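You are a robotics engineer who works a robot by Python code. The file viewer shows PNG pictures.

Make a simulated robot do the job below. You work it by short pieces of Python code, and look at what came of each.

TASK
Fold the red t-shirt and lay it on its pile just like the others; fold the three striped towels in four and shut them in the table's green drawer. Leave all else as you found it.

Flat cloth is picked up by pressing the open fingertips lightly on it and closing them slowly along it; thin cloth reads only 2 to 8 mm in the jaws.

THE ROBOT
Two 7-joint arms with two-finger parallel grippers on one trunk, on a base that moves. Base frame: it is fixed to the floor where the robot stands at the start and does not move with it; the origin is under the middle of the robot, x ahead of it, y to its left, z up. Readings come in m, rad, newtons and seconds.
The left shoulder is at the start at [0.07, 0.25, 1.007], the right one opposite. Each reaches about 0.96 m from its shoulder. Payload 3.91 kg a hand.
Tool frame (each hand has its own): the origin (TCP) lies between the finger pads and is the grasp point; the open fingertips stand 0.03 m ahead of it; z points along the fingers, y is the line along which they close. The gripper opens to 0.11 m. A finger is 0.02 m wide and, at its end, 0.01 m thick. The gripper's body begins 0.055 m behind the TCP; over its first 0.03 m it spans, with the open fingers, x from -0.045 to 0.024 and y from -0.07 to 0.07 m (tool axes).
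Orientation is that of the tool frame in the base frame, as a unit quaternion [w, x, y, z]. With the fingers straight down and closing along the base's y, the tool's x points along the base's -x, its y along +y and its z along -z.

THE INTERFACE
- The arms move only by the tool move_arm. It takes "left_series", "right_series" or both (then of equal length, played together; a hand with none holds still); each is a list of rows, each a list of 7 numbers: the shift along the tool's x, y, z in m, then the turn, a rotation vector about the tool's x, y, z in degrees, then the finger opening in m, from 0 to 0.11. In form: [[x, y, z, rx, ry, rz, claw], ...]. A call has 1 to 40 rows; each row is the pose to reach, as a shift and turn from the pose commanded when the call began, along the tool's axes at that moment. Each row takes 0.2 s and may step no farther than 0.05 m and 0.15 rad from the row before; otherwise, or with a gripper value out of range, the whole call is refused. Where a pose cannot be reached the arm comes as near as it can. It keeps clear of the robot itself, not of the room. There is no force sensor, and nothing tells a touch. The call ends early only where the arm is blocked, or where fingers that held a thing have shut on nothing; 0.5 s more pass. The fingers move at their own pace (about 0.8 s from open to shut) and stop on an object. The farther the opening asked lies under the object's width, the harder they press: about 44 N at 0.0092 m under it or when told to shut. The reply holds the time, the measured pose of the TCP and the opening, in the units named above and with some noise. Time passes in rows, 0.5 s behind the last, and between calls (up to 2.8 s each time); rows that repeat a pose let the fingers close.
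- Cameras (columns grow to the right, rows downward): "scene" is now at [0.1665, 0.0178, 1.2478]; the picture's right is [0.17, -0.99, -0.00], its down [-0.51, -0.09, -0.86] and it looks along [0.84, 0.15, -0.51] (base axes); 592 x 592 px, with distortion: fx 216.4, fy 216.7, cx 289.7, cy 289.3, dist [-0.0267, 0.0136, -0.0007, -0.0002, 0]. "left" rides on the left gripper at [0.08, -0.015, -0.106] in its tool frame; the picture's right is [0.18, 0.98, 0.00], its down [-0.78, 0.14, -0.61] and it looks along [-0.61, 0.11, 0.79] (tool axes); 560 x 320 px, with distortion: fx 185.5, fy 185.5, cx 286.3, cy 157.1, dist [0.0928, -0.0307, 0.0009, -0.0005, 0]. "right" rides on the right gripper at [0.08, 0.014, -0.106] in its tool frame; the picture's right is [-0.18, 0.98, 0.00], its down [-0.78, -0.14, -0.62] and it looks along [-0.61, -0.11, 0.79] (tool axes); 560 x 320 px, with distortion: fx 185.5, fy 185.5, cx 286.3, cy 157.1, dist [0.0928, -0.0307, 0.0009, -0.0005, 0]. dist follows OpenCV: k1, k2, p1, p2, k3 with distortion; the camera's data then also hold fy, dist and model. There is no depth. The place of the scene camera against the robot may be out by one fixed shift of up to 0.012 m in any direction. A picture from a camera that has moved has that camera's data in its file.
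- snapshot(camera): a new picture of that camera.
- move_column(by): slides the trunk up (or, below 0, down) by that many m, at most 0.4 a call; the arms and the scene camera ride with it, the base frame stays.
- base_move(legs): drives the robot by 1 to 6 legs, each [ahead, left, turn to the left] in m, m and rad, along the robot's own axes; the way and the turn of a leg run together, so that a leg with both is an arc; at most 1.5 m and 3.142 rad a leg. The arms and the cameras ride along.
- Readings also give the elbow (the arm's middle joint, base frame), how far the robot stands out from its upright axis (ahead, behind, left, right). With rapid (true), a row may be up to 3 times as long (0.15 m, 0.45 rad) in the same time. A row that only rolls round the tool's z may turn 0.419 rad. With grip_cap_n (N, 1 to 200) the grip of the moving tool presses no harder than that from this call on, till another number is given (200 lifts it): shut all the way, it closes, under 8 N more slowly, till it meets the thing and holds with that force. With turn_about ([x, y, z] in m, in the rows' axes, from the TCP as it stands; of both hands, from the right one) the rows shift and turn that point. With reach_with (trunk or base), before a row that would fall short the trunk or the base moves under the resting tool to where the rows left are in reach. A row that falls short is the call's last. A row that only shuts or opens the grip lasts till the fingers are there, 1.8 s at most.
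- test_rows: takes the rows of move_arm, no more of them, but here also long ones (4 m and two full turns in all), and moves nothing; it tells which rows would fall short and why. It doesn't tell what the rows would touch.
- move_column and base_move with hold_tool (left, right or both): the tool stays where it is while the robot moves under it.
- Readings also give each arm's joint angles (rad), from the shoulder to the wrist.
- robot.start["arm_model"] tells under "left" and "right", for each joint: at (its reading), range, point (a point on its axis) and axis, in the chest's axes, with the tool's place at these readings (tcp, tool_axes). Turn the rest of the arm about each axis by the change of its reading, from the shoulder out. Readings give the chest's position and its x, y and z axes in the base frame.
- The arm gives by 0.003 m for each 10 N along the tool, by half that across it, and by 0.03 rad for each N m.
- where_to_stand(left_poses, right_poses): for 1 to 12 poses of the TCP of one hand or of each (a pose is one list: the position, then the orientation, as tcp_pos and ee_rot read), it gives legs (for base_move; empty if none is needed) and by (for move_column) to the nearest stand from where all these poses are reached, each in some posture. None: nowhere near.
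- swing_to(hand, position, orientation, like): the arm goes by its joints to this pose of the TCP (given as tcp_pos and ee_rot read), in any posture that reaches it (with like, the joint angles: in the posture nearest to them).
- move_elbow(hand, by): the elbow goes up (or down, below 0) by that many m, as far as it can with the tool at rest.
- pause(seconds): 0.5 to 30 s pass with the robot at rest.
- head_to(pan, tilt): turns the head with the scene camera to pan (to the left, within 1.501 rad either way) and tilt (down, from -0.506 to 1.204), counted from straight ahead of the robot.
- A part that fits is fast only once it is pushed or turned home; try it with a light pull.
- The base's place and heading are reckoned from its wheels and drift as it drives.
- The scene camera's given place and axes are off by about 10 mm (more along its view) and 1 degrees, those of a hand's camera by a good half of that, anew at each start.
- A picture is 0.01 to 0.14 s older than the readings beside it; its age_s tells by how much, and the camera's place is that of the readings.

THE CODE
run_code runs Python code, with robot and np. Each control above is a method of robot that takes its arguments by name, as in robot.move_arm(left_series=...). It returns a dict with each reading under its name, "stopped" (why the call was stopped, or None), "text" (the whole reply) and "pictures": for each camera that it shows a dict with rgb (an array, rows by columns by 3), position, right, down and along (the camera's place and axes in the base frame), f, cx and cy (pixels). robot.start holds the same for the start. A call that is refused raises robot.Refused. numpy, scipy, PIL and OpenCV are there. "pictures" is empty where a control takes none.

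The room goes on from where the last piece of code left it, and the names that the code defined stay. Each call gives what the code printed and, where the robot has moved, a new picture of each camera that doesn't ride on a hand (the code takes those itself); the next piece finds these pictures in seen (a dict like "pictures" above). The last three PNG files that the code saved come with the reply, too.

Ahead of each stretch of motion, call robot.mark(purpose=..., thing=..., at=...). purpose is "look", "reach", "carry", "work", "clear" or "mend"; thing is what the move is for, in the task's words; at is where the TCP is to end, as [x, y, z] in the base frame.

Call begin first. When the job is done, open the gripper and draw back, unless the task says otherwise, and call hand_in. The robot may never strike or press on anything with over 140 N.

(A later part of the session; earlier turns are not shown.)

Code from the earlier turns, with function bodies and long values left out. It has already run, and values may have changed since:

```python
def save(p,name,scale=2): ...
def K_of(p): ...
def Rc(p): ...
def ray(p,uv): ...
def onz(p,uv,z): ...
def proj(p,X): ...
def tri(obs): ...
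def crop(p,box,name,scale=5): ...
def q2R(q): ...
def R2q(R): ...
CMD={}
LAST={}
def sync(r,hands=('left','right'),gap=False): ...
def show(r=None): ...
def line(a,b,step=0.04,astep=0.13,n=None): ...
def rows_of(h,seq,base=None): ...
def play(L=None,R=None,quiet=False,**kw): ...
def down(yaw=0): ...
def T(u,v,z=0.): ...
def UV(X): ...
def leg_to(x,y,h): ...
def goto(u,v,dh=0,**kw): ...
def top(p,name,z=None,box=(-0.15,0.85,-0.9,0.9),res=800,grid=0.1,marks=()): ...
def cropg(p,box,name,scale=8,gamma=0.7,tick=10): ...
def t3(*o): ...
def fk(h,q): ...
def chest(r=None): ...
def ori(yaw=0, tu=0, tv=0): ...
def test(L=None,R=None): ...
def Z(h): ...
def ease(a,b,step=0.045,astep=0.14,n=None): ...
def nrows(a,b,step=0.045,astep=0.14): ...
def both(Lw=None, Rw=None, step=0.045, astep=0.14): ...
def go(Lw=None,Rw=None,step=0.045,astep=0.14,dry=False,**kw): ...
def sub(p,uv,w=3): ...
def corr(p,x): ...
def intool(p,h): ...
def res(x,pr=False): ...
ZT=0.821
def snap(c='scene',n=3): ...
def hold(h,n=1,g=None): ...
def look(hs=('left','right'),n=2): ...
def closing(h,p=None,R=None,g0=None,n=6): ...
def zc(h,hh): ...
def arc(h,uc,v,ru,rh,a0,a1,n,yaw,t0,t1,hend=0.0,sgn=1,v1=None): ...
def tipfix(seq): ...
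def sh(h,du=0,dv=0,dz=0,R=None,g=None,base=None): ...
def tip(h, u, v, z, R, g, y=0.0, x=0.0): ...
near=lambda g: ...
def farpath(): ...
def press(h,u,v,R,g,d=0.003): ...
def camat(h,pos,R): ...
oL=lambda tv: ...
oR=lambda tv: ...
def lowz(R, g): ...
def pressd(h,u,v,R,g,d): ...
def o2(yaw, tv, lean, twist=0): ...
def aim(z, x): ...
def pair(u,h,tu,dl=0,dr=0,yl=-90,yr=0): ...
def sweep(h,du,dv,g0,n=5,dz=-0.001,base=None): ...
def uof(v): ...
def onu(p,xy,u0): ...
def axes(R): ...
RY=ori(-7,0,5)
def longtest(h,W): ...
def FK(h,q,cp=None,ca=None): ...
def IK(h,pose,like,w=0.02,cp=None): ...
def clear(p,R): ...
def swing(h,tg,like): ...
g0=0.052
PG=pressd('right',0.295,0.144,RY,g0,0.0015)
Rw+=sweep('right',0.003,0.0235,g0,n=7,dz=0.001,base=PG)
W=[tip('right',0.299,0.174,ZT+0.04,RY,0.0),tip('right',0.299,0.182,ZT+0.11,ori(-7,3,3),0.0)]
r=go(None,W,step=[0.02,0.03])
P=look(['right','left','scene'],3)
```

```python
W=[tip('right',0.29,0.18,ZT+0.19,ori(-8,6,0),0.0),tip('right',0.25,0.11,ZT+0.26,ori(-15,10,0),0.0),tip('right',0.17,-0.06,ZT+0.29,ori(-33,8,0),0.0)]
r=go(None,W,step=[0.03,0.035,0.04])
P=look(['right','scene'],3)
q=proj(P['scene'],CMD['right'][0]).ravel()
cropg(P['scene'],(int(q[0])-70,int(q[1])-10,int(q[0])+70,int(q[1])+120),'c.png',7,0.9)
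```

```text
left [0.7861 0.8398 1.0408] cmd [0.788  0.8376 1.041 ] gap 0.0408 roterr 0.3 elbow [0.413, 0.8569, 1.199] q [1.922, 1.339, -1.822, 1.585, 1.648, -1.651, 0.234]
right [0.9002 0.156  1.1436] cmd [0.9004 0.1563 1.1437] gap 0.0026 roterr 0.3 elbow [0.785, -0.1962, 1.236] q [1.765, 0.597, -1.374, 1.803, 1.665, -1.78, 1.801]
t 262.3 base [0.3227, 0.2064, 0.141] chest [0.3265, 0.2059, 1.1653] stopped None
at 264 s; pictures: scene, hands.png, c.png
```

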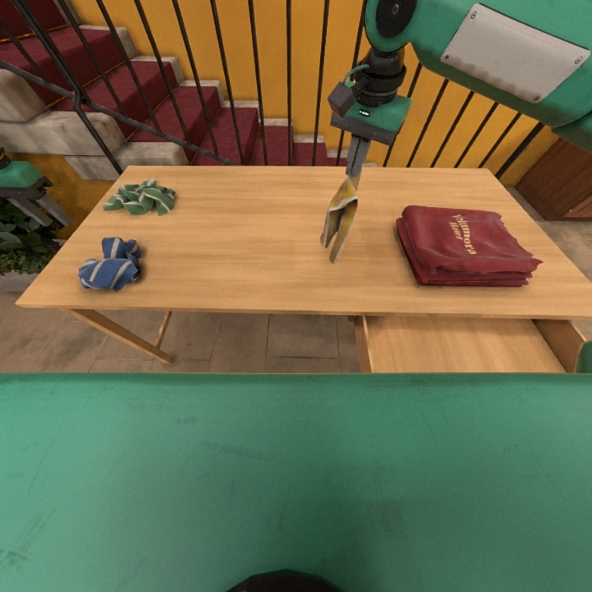

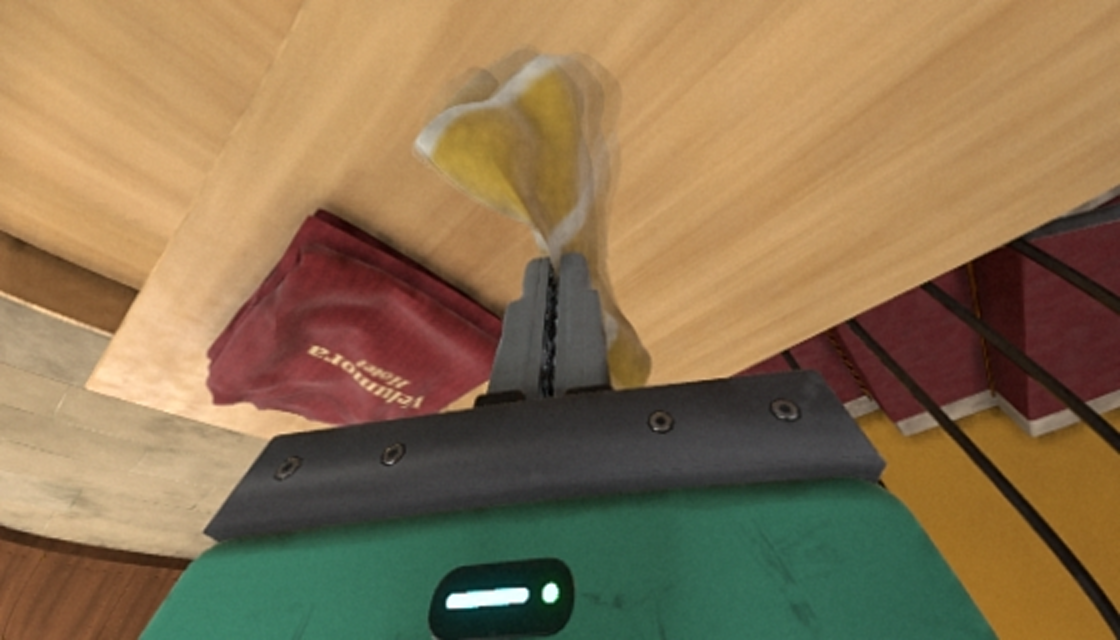

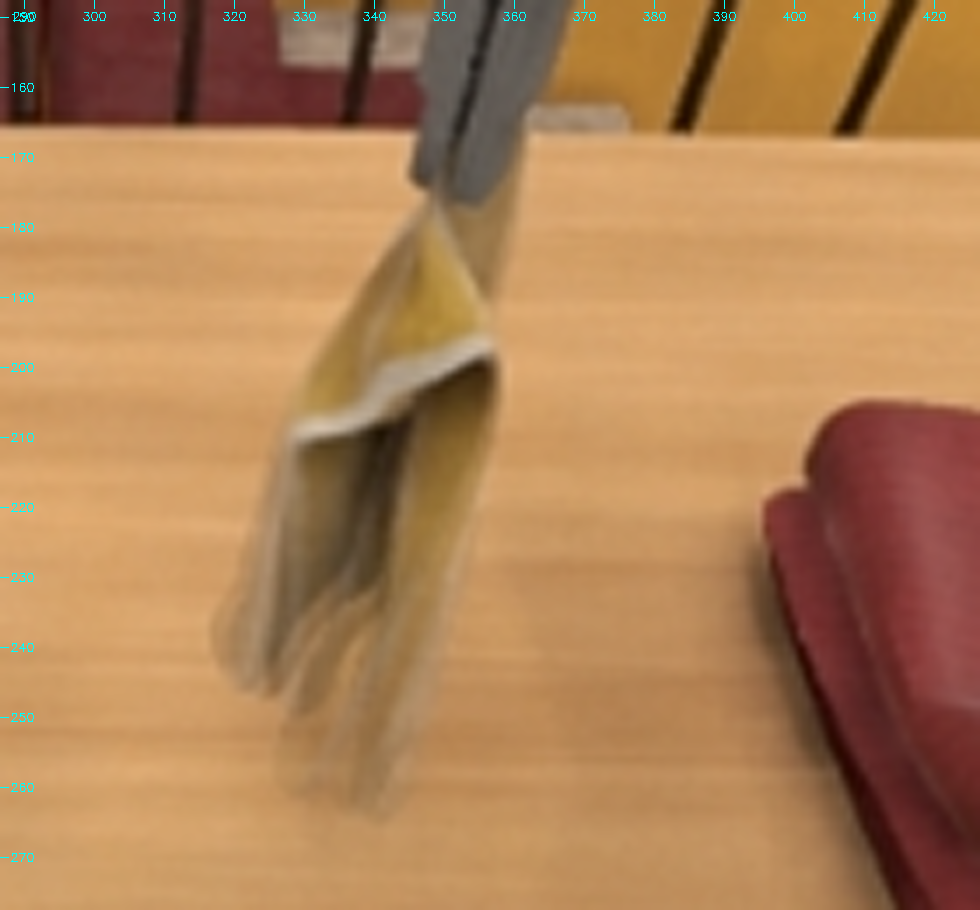

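```python
VS=-0.62
W=[tip('right',0.01,-0.28,ZT+0.30,ori(-60,5,0),0.0),tip('right',-0.055,-0.48,ZT+0.26,ori(-88,0,0),0.0),tip('right',-0.055,-0.59,ZT+0.19,ori(-91,0,0),0.0),tip('right',-0.05,VS,0.945,ori(-91,0,0),0.0)]
r=go(None,W,step=[0.04,0.04,0.03,0.02],dry=True)
if 'every' in r['text']:
    r=go(None,W,step=[0.04,0.04,0.03,0.02])
    P=look(['right','scene'],2)
    top(P['right'],'top.png',z=0.702,box=(-0.4,0.1,-0.85,-0.4),res=1800,grid=0.05)
```

```text
every row is in reach
left [0.7863 0.8384 1.0413] cmd [0.788  0.8376 1.041 ] gap 0.0408 roterr 0.4 elbow [0.414, 0.8569, 1.2009] q [1.925, 1.335, -1.833, 1.581, 1.649, -1.646, 0.234]
right [ 0.7563 -0.4267  0.9778] cmd [ 0.7566 -0.4264  0.978 ] gap 0.0025 roterr 0.1 elbow [0.383, -0.432, 1.162] q [1.616, 1.859, -1.597, 1.794, 1.562, -1.588, 1.529]
t 271.3 base [0.3228, 0.2065, 0.139] chest [0.3254, 0.2045, 1.166] stopped None
at 272 s; pictures: scene, hands.png, top.png
```

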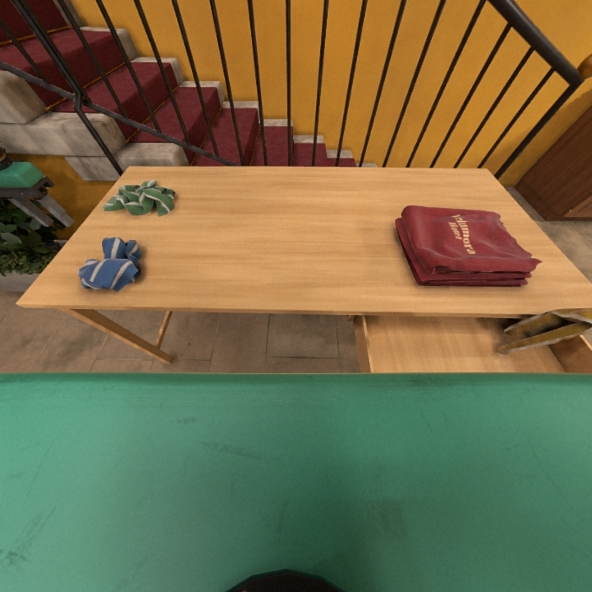

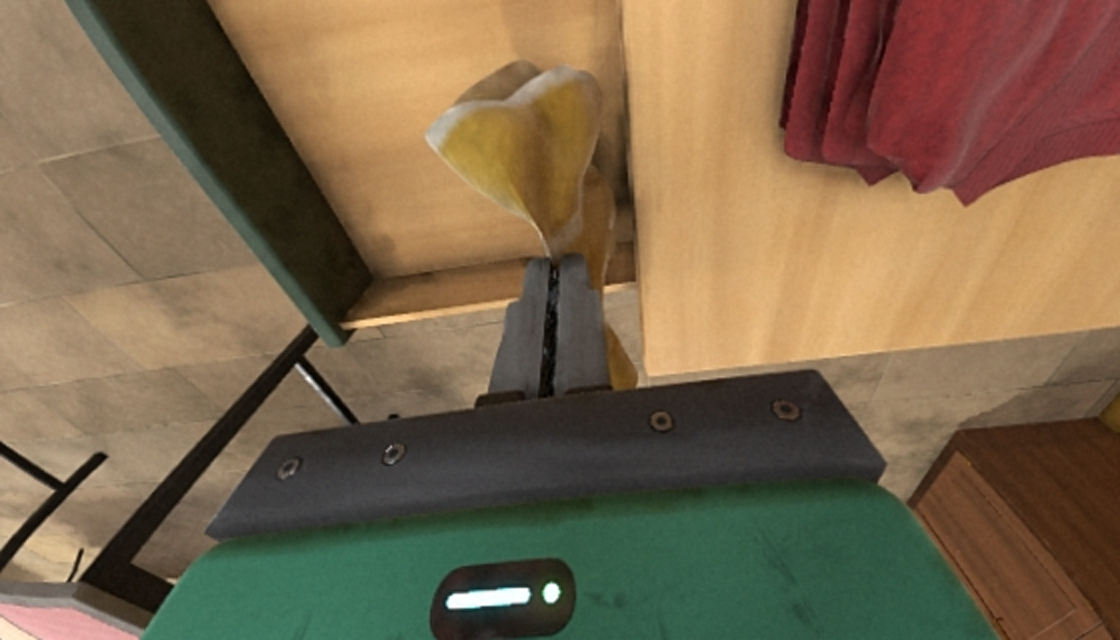

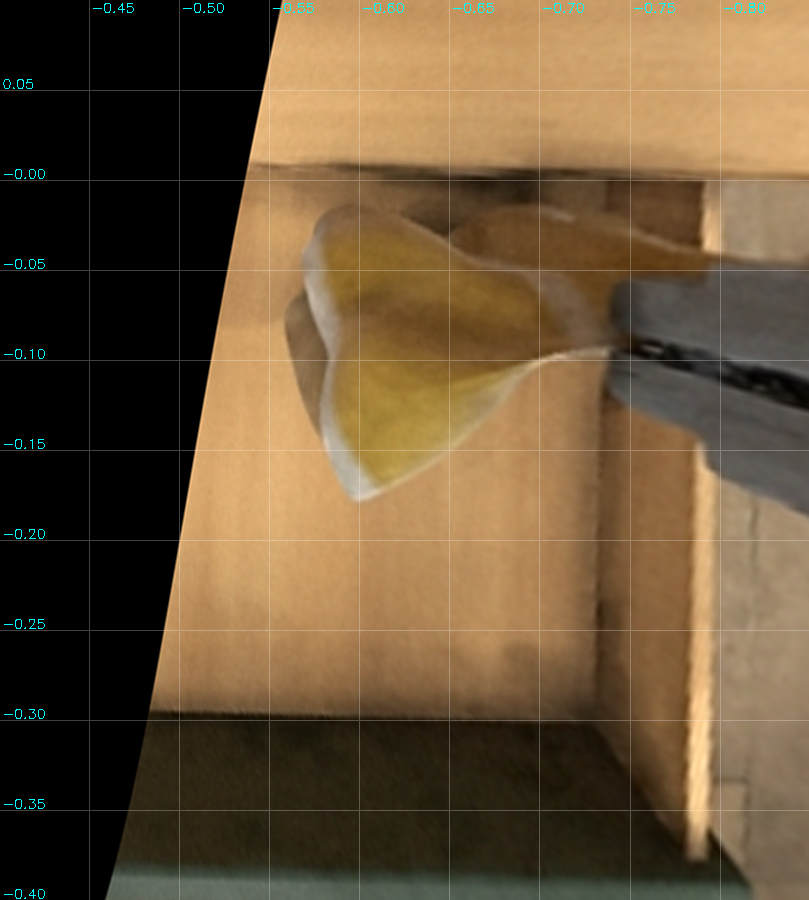

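```python
DA=P['right']
W=[tip('right',-0.055,VS,0.915,ori(-91,0,0),0.0),tip('right',-0.10,VS+0.001,0.872,ori(-91,-3,0),0.0),tip('right',-0.15,VS+0.002,0.822,ori(-91,-6,0),0.0),tip('right',-0.205,VS+0.003,0.762,ori(-91,-10,0),0.0)]
r=go(None,W,step=0.022,dry=True)
if 'every' in r['text']:
    r=go(None,W,step=0.022)
    P=look(['right','scene'],2)
    top(P['right'],'top.png',z=0.695,box=(-0.4,0.1,-0.85,-0.4),res=1800,grid=0.05)
```

```text
every row is in reach
left [0.7863 0.8385 1.0412] cmd [0.788  0.8376 1.041 ] gap 0.0408 roterr 0.4 elbow [0.415, 0.8569, 1.2] q [1.925, 1.333, -1.833, 1.58, 1.649, -1.648, 0.234]
right [ 0.6073 -0.442   0.7944] cmd [ 0.6076 -0.4422  0.7945] gap 0.0025 roterr 0.3 elbow [0.3209, -0.421, 1.173] q [1.466, 2.012, -2.023, 1.861, 1.431, -1.208, 1.475]
t 276.1 base [0.3228, 0.2065, 0.139] chest [0.3249, 0.2046, 1.1656] stopped None
at 276 s; pictures: scene, hands.png, top.png
```

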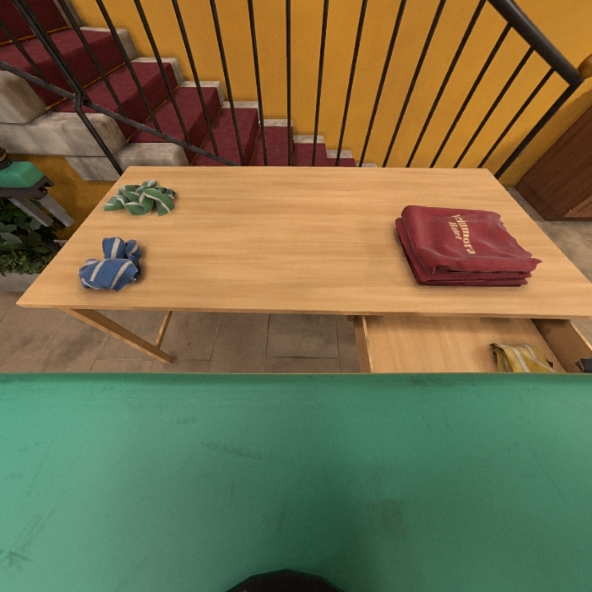

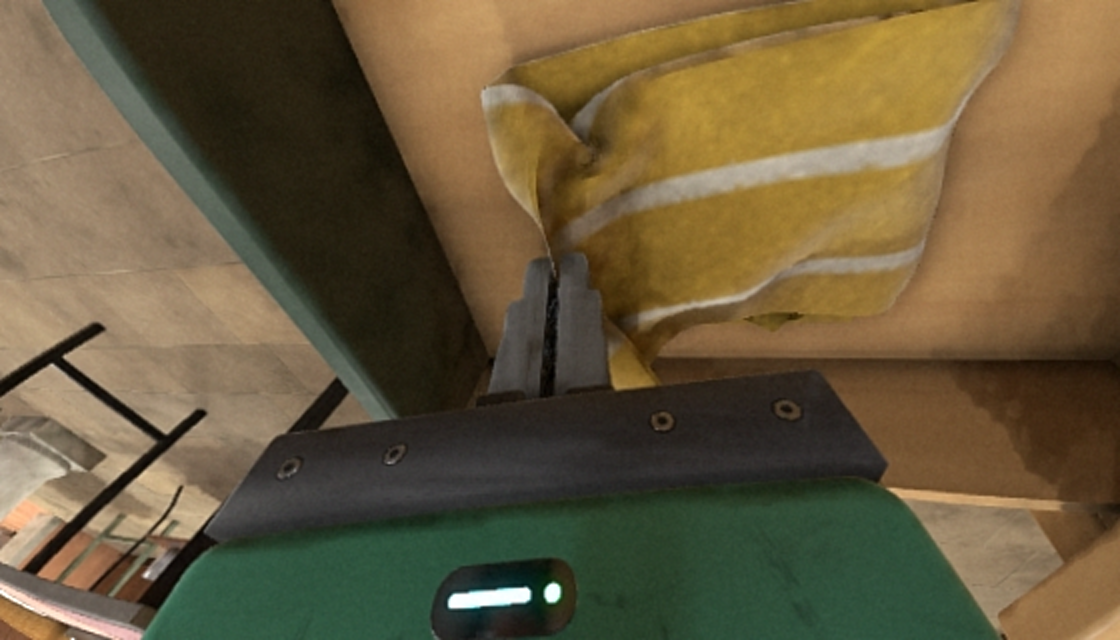

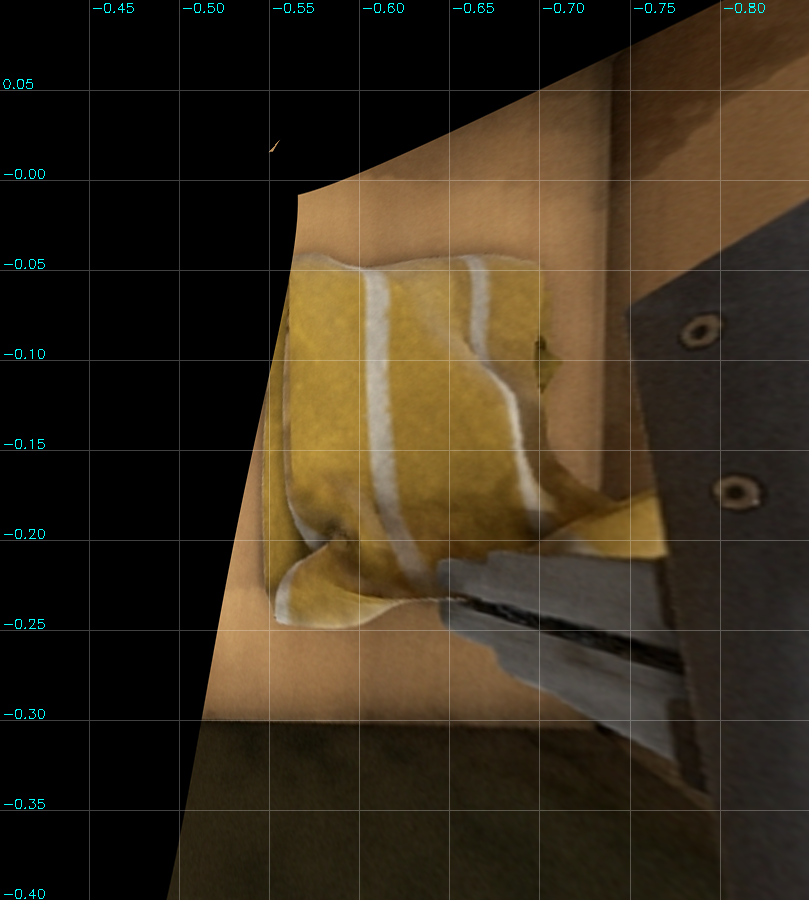

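```python
P=look(['right','scene'],6)
cropg(P['right'],(300,0,540,190),'c.png',5,0.7)
cropg(P['scene'],(470,330,570,380),'c2.png',11,0.8)
t3((DA,(186.5,139)),(P['right'],(245,179)))
```

```text
[-0.3054 -0.7318  0.6958] [array([ 0.4, -0.2]), array([-0.6,  0.3])]
at 276 s; pictures: hands.png, c.png, c2.png
```

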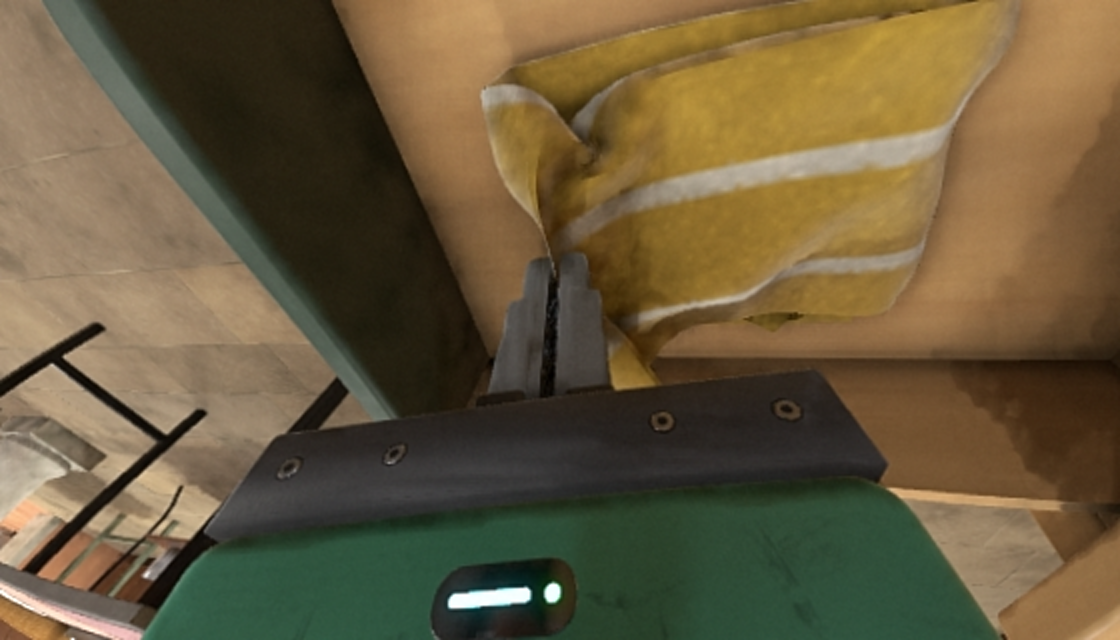

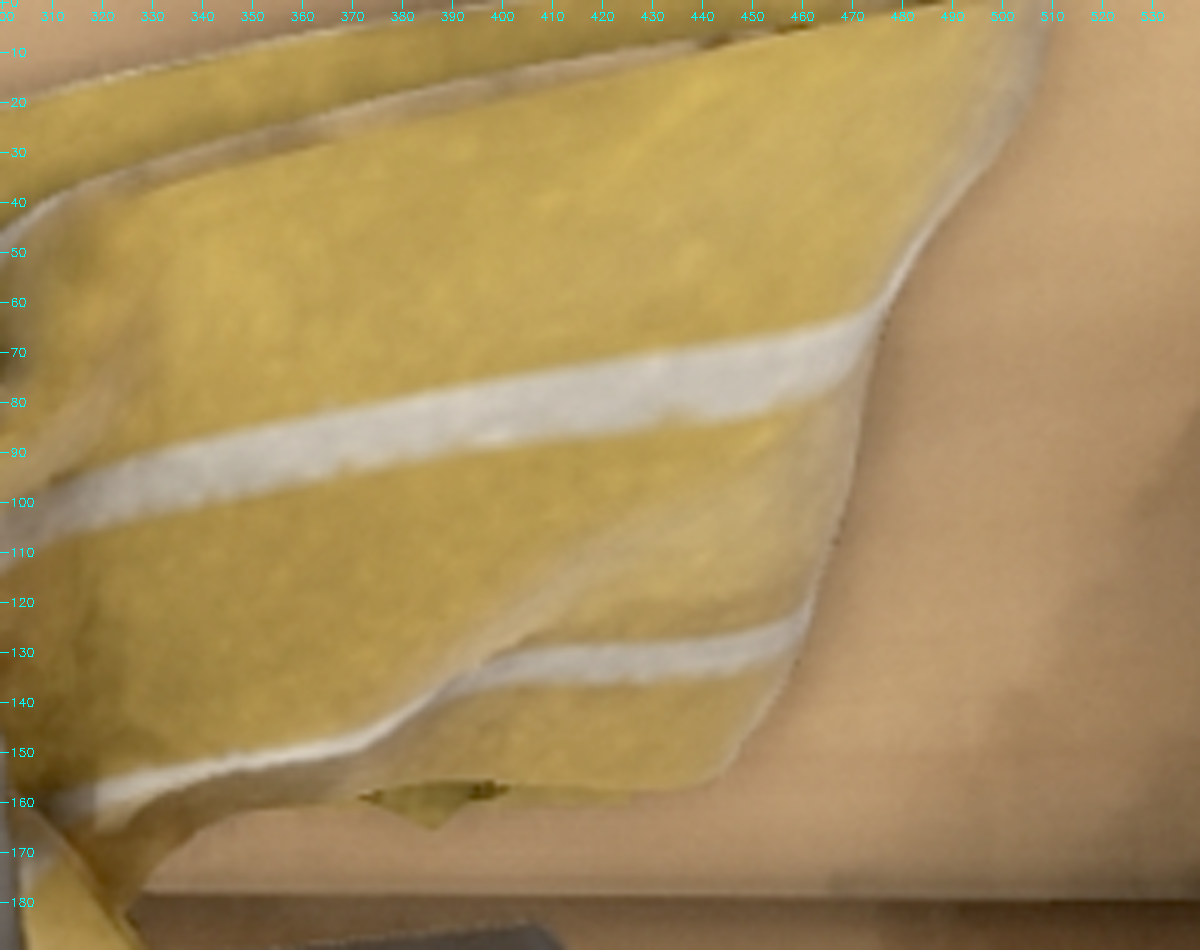

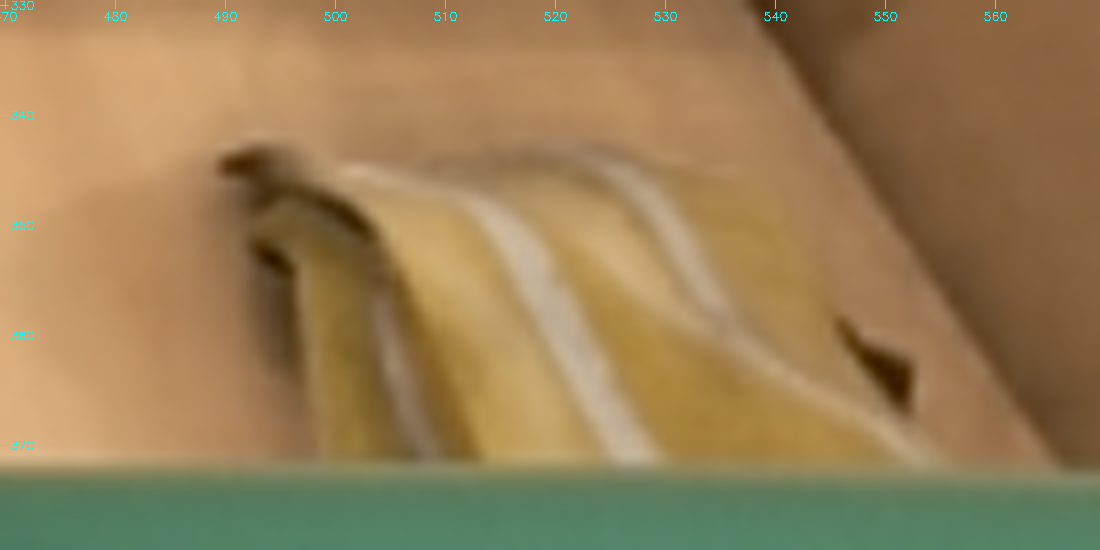

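```python
W=[tip('right',-0.15,VS+0.001,0.86,ori(-91,-5,0),0.0),tip('right',-0.08,VS,0.925,ori(-91,0,0),0.0),tip('right',-0.036,VS,0.935,ori(-91,0,0),0.0)]
robot.mark(purpose='mend',thing='yellow striped towel',at=[float(x) for x in T(-0.26,VS,0.745)])
r=go(None,W,step=[0.035,0.03,0.015])
P=look(['right','scene'],3)
cropg(P['scene'],(470,290,592,380),'c2.png',9,0.8)
```

```text
left [0.7863 0.8383 1.0412] cmd [0.788  0.8376 1.041 ] gap 0.0408 roterr 0.4 elbow [0.4139, 0.8571, 1.2] q [1.927, 1.335, -1.833, 1.581, 1.649, -1.648, 0.234]
right [ 0.7707 -0.4242  0.9685] cmd [ 0.7705 -0.4246  0.968 ] gap 0.0025 roterr 0.3 elbow [0.398, -0.4331, 1.163] q [1.592, 1.822, -1.6, 1.766, 1.567, -1.562, 1.538]
t 278.9 base [0.3228, 0.2065, 0.139] chest [0.3255, 0.2044, 1.1653] stopped None
at 280 s; pictures: scene, hands.png, c2.png
```

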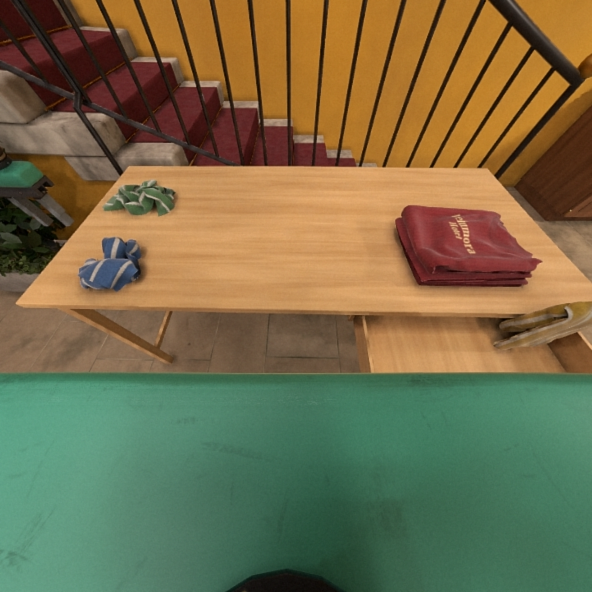

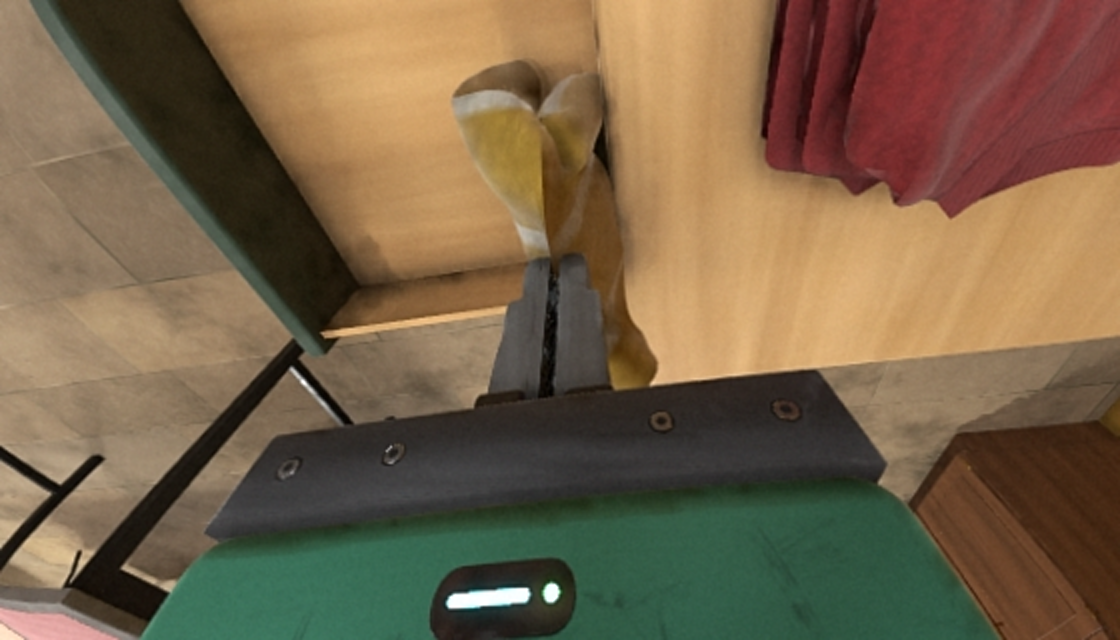

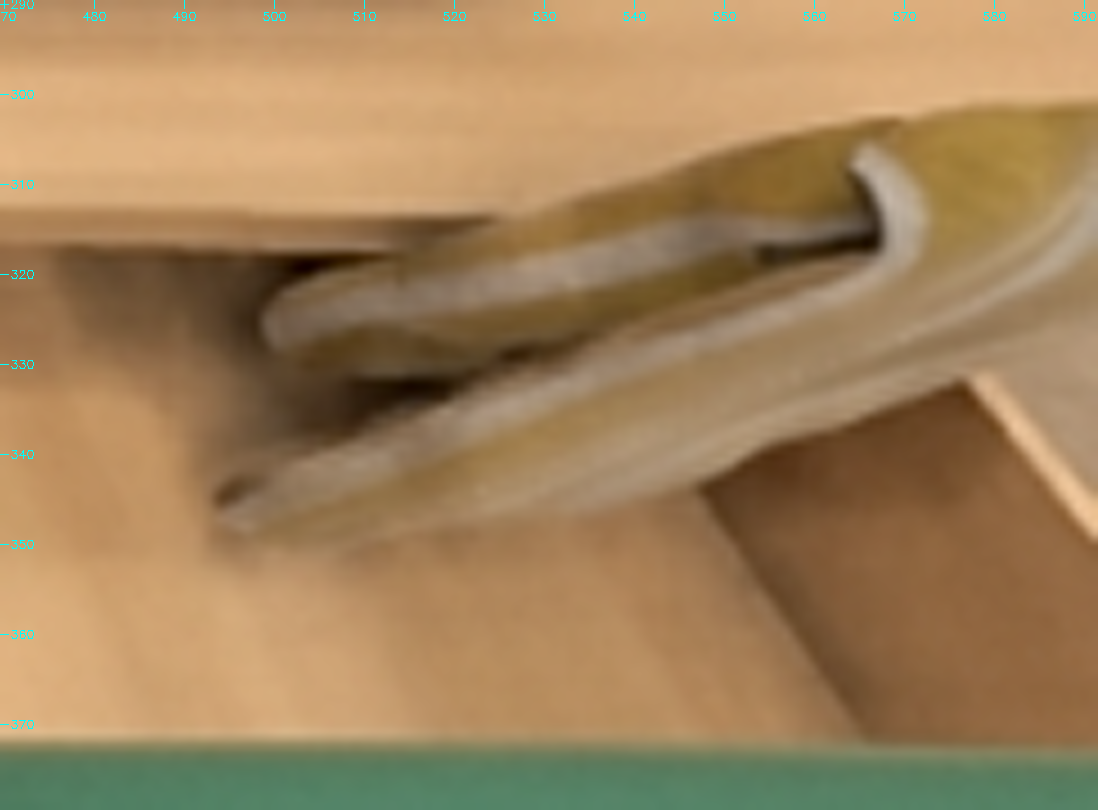

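```python
_,Rw=both(None,[tip('right',-0.016,VS,0.942,ori(-91,0,0),0.0)],step=0.007)
Rw+=[tip('right',u,VS+0.003*i/5,z,ori(-91,tu,0),0.0) for i,(u,z,tu) in enumerate([(-0.06,0.930,0),(-0.105,0.912,-1),(-0.148,0.883,-3),(-0.175,0.858,-5),(-0.198,0.832,-7),(-0.217,0.806,-9),(-0.233,0.781,-11),(-0.247,0.757,-13)])]
r=play(None,Rw)
P=look(['right','scene'],3)
top(P['right'],'top.png',z=0.70,box=(-0.4,0.1,-0.85,-0.4),res=1800,grid=0.05)
cropg(P['scene'],(470,320,580,380),'c2.png',9,0.8)
```

```text
Traceback (most recent call last):
  File "code105", line 3, in <module>
    r=play(None,Rw)
  File "code3", line 32, in play
    r=robot.move_arm(**{h+'_series':rows_of(h,S[h][i:i+sz]) for h in S},**kw)
Refused: row 7 steps farther than a row can; nothing moved
at 281 s; pictures: scene
```

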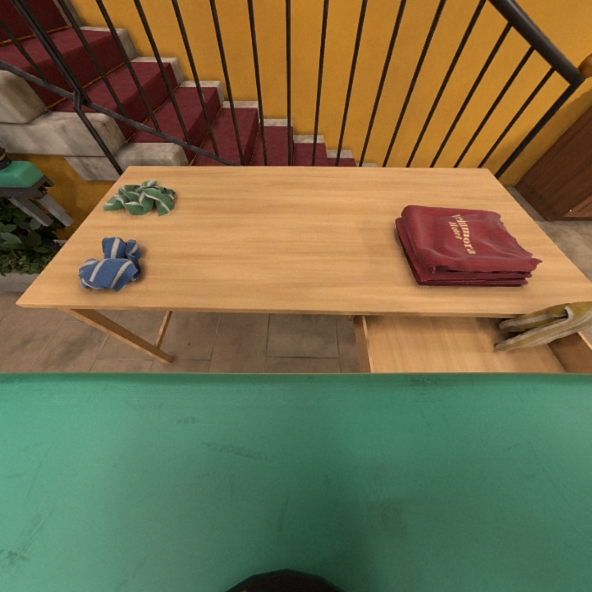

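```python
def laypath(VS):
    return [tip('right',u,VS+0.003*i/5,z,ori(-91,tu,0),0.0) for i,(u,z,tu) in enumerate([(-0.06,0.930,0),(-0.104,0.913,-1),(-0.143,0.887,-3),(-0.173,0.860,-5),(-0.198,0.832,-7),(-0.217,0.806,-9),(-0.233,0.781,-11),(-0.247,0.757,-13)])]
_,Rw=both(None,[tip('right',-0.016,VS,0.942,ori(-91,0,0),0.0)],step=0.007)
Rw+=laypath(VS)
r=play(None,Rw)
P=look(['right','scene'],3)
top(P['right'],'top.png',z=0.70,box=(-0.4,0.1,-0.85,-0.4),res=1800,grid=0.05)
cropg(P['scene'],(470,320,580,380),'c2.png',9,0.8)
```

```text
left [0.7865 0.8383 1.0413] cmd [0.788  0.8376 1.041 ] gap 0.0408 roterr 0.4 elbow [0.415, 0.8569, 1.199] q [1.927, 1.332, -1.833, 1.578, 1.649, -1.649, 0.232]
right [ 0.5667 -0.4458  0.7893] cmd [ 0.5673 -0.4461  0.7892] gap 0.0025 roterr 0.2 elbow [0.296, -0.4129, 1.1729] q [1.471, 2.077, -2.056, 1.887, 1.391, -1.237, 1.449]
t 283.6 base [0.3228, 0.2065, 0.139] chest [0.3248, 0.2046, 1.1646] stopped None
at 284 s; pictures: scene, hands.png, top.png, c2.png
```

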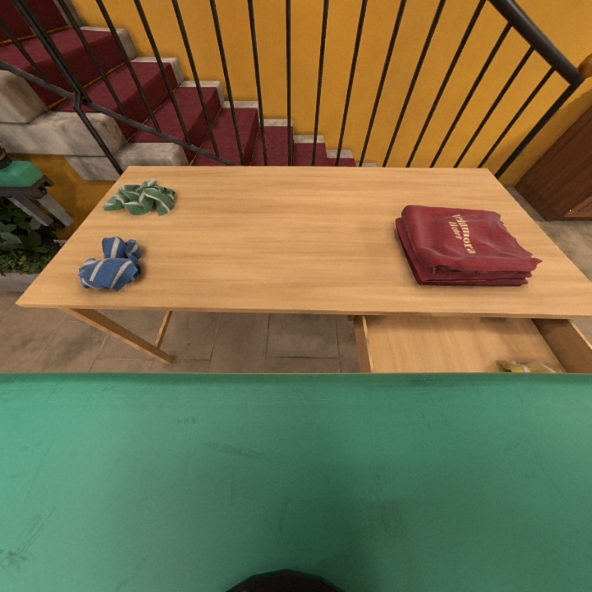

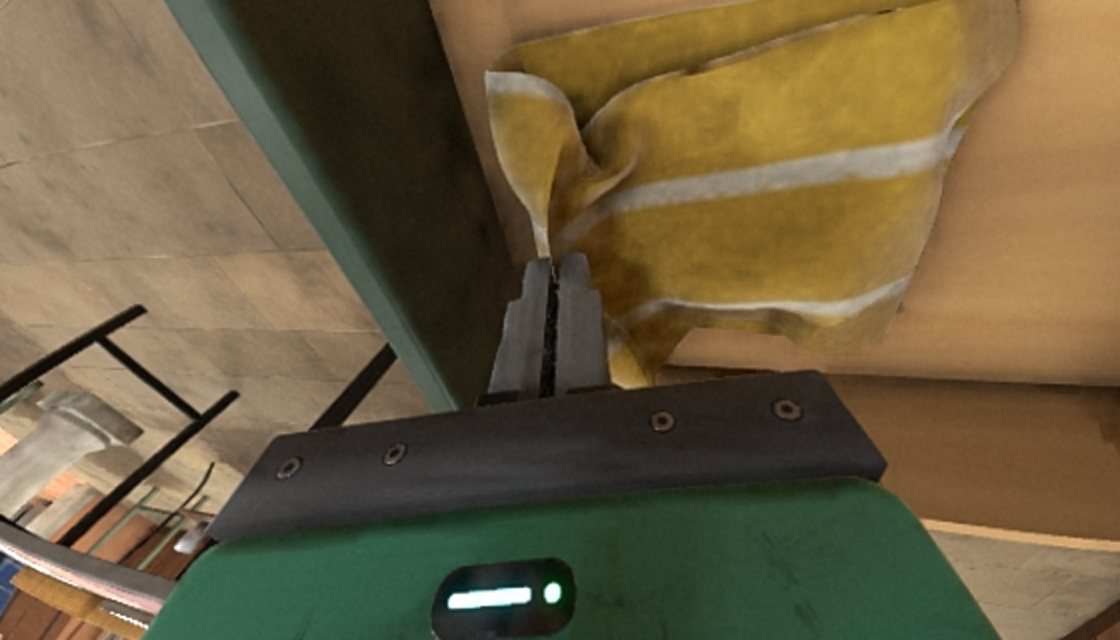

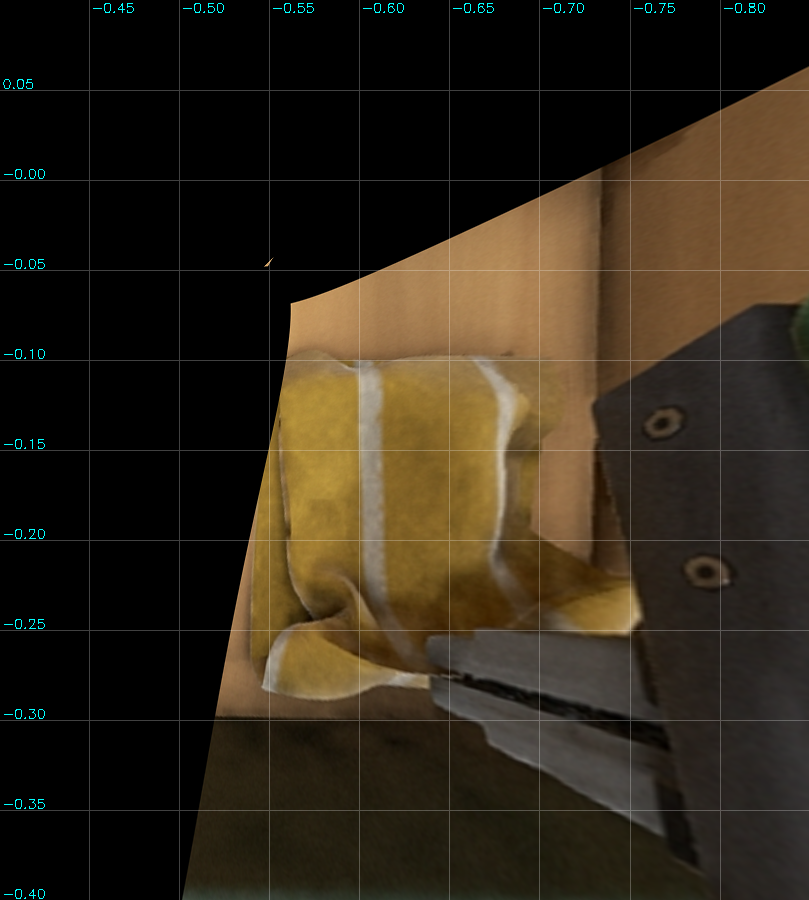

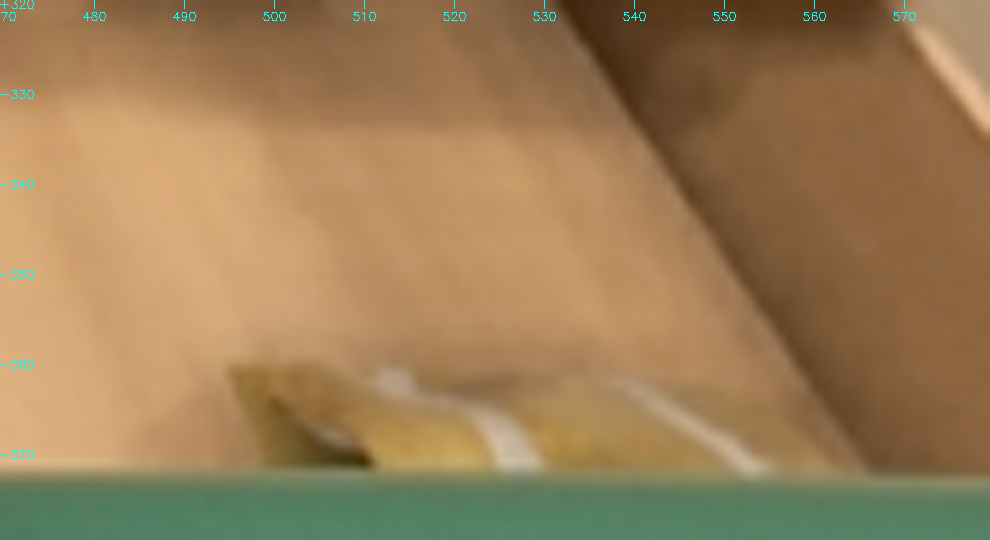

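```python
VS=-0.618
def dp(u,z,tu,v=None): return tip('right',u,VS if v is None else v,z,ori(-91,tu,0),0.0)
WA=[dp(-0.27,0.86,-8),dp(-0.32,0.97,-3),dp(-0.385,1.022,0),dp(-0.385,0.975,0)]
WB=[dp(-0.33,0.94,3),dp(-0.24,0.89,10),dp(-0.16,0.81,18),dp(-0.11,0.755,23),dp(-0.075,0.725,25)]
r=go(None,WA+WB,dry=True)
q=np.array(LAST['right_joint angles'])
for w in WA+WB:
    q,e=IK('right',w,q); print('   ',q.round(2),round(e,3),UV(FK('right',q)[2][3]).round(2))
```

```text
right hand would fall short: row 8, 9, 10, 11, 12 (row 8: joint 2, 6 at its end (1 is at the shoulder); short by 0.031 m and 0.017 rad; another posture of the arm reaches the last pose; with reach_with the robot looks for a place from which the rows are in reach)
    [ 1.44  2.28 -1.77  2.01  1.48 -1.4   1.33] 0.0 [-0.57 -0.51  1.19]
    [ 1.42  2.5  -1.49  2.06  1.65 -1.56  1.15] 0.0 [-0.64 -0.44  1.21]
    [ 1.75  2.55 -1.33  1.99  1.58 -1.99  1.02] 0.19 [-0.64 -0.43  1.11]
    [ 1.84  2.55 -1.45  1.99  1.47 -1.99  1.01] 0.268 [-0.64 -0.43  1.08]
    [ 2.06  2.55 -1.57  2.05  1.35 -1.99  1.05] 0.081 [-0.61 -0.43  1.01]
    [ 2.2   2.51 -1.78  2.04  1.27 -1.8   1.14] 0.0 [-0.58 -0.44  0.98]
    [ 2.37  2.51 -2.05  1.95  1.14 -1.56  1.13] 0.0 [-0.54 -0.44  0.93]
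    [ 2.49  2.53 -2.22  1.85  1.07 -1.4   1.1 ] 0.0 [-0.51 -0.43  0.9 ]
    [ 2.58  2.52 -2.32  1.78  1.03 -1.32  1.09] 0.0 [-0.49 -0.43  0.89]
at 284 s; pictures: scene
```

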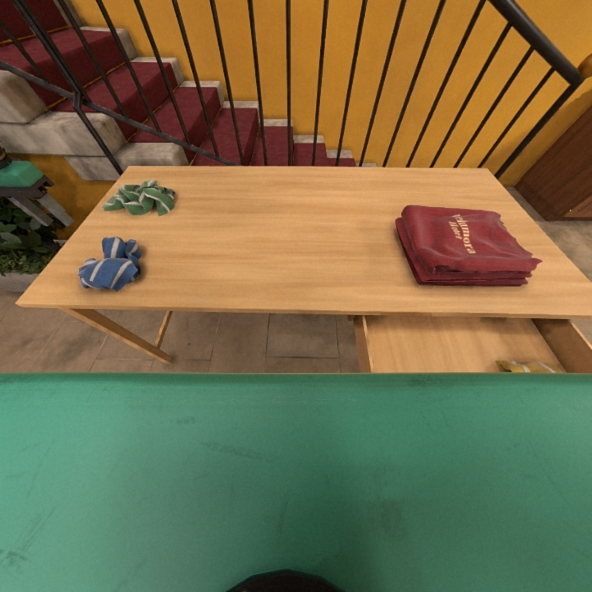

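```python
WA=[dp(-0.275,0.86,-20),dp(-0.325,0.97,-28),dp(-0.385,1.022,-33),dp(-0.385,0.975,-33)]
WB=[dp(-0.33,0.94,-26),dp(-0.24,0.89,-10),dp(-0.16,0.81,8),dp(-0.11,0.755,19),dp(-0.075,0.725,25)]
r=go(None,WA+WB,dry=True)
q=np.array(LAST['right_joint angles'])
for w in WA+WB:
    q,e=IK('right',w,q); print('   ',q.round(2),round(e,3),UV(FK('right',q)[2][3]).round(2))
```

```text
every row is in reach
    [ 1.4   2.17 -1.77  1.97  1.46 -1.56  1.4 ] 0.0 [-0.54 -0.53  1.2 ]
    [ 1.3   2.29 -1.49  2.02  1.55 -1.86  1.32] 0.0 [-0.57 -0.5   1.23]
    [ 1.25  2.42 -1.4   2.04  1.55 -1.96  1.2 ] 0.0 [-0.6  -0.47  1.26]
    [ 1.27  2.4  -1.53  2.05  1.5  -1.87  1.23] 0.0 [-0.6  -0.48  1.25]
    [ 1.34  2.3  -1.58  2.03  1.51 -1.78  1.31] 0.0 [-0.58 -0.5   1.22]
    [ 1.46  2.21 -1.69  1.99  1.51 -1.53  1.38] 0.0 [-0.55 -0.52  1.19]
    [ 1.62  2.15 -1.96  1.93  1.45 -1.12  1.39] 0.0 [-0.53 -0.53  1.15]
    [ 1.74  2.09 -2.19  1.85  1.42 -0.82  1.38] 0.0 [-0.51 -0.54  1.12]
    [ 1.83  2.03 -2.35  1.78  1.42 -0.64  1.38] 0.0 [-0.48 -0.55  1.11]
at 284 s; pictures: scene
```

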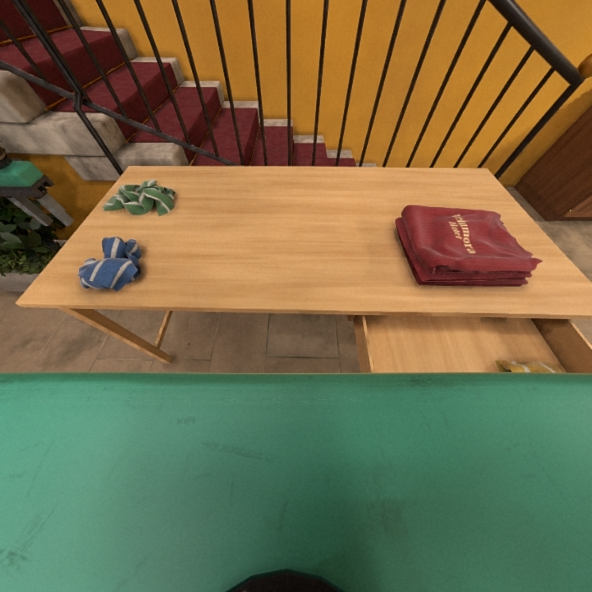

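```python
robot.mark(purpose='mend',thing='yellow striped towel',at=[float(x) for x in WB[-1][0]])
r=go(None,WA,step=[0.035,0.035,0.025,0.02])
P=look(['right'],2)
```

```text
left [0.7863 0.8386 1.0411] cmd [0.788  0.8376 1.041 ] gap 0.0408 roterr 0.4 elbow [0.415, 0.857, 1.2008] q [1.923, 1.332, -1.834, 1.578, 1.649, -1.646, 0.232]
right [ 0.4404 -0.4637  1.0031] cmd [ 0.4402 -0.4644  1.0032] gap 0.0023 roterr 0.2 elbow [0.2242, -0.3438, 1.3209] q [1.005, 2.417, -1.489, 2.056, 1.609, -1.653, 1.232]
t 286.9 base [0.3228, 0.2065, 0.139] chest [0.3243, 0.2047, 1.1662] stopped None
at 287 s; pictures: scene, hands.png
```

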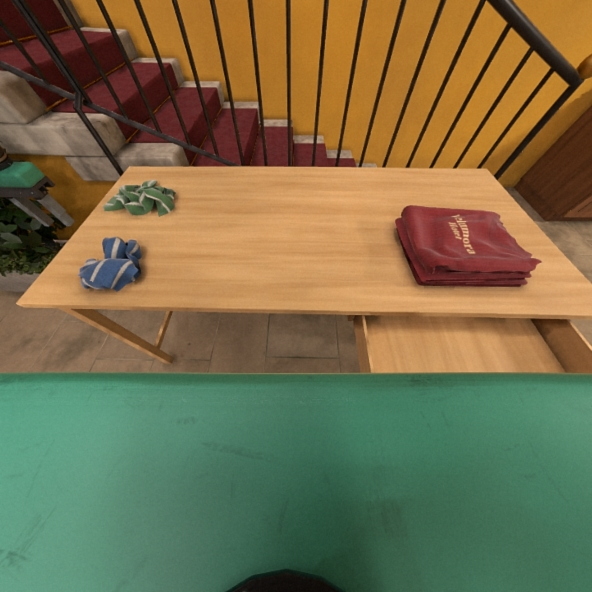

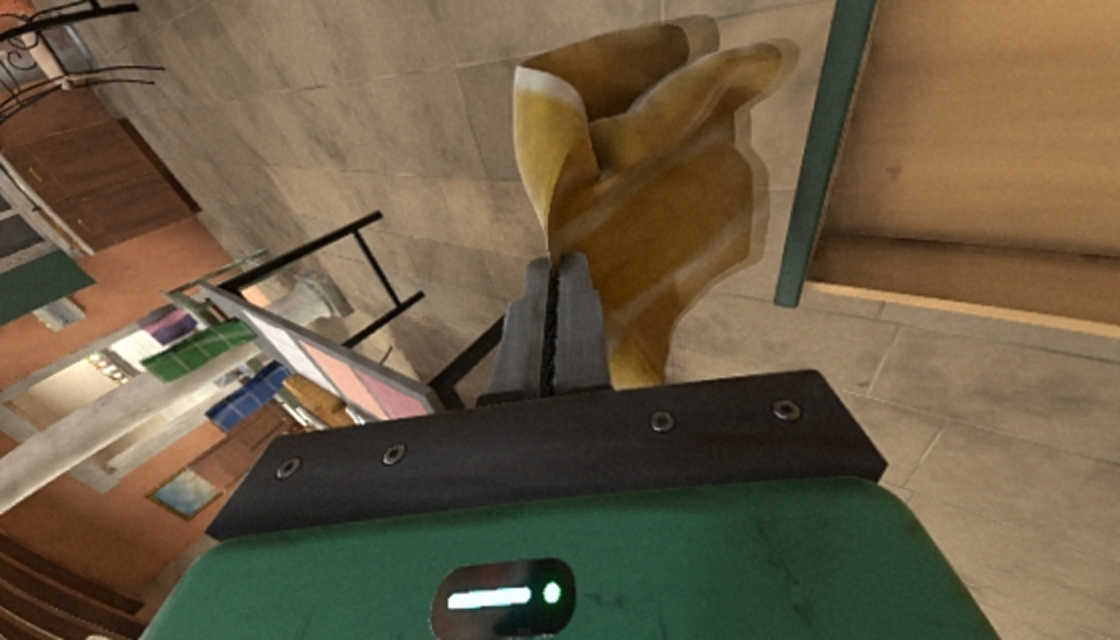

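```python
WB=[dp(-0.345,0.935,-28),dp(-0.25,0.875,-12),dp(-0.17,0.80,6),dp(-0.115,0.75,18),dp(-0.08,0.725,24)]
r=go(None,WB,step=[0.025,0.028,0.028,0.022,0.015])
P=look(['right','scene'],3)
top(P['right'],'top.png',z=0.70,box=(-0.4,0.1,-0.85,-0.4),res=1800,grid=0.05)
```

```text
left [0.7868 0.8382 1.0411] cmd [0.788  0.8376 1.041 ] gap 0.0408 roterr 0.4 elbow [0.4151, 0.8572, 1.1989] q [1.927, 1.333, -1.833, 1.58, 1.649, -1.649, 0.234]
right [ 0.715  -0.4298  0.7551] cmd [ 0.7145 -0.4297  0.7554] gap 0.0025 roterr 0.2 elbow [0.3558, -0.428, 1.1719] q [1.424, 1.92, -2.147, 1.791, 1.527, -0.449, 1.433]
t 294.3 base [0.3228, 0.2065, 0.139] chest [0.3253, 0.2047, 1.1645] stopped None
at 294 s; pictures: scene, hands.png, top.png
```

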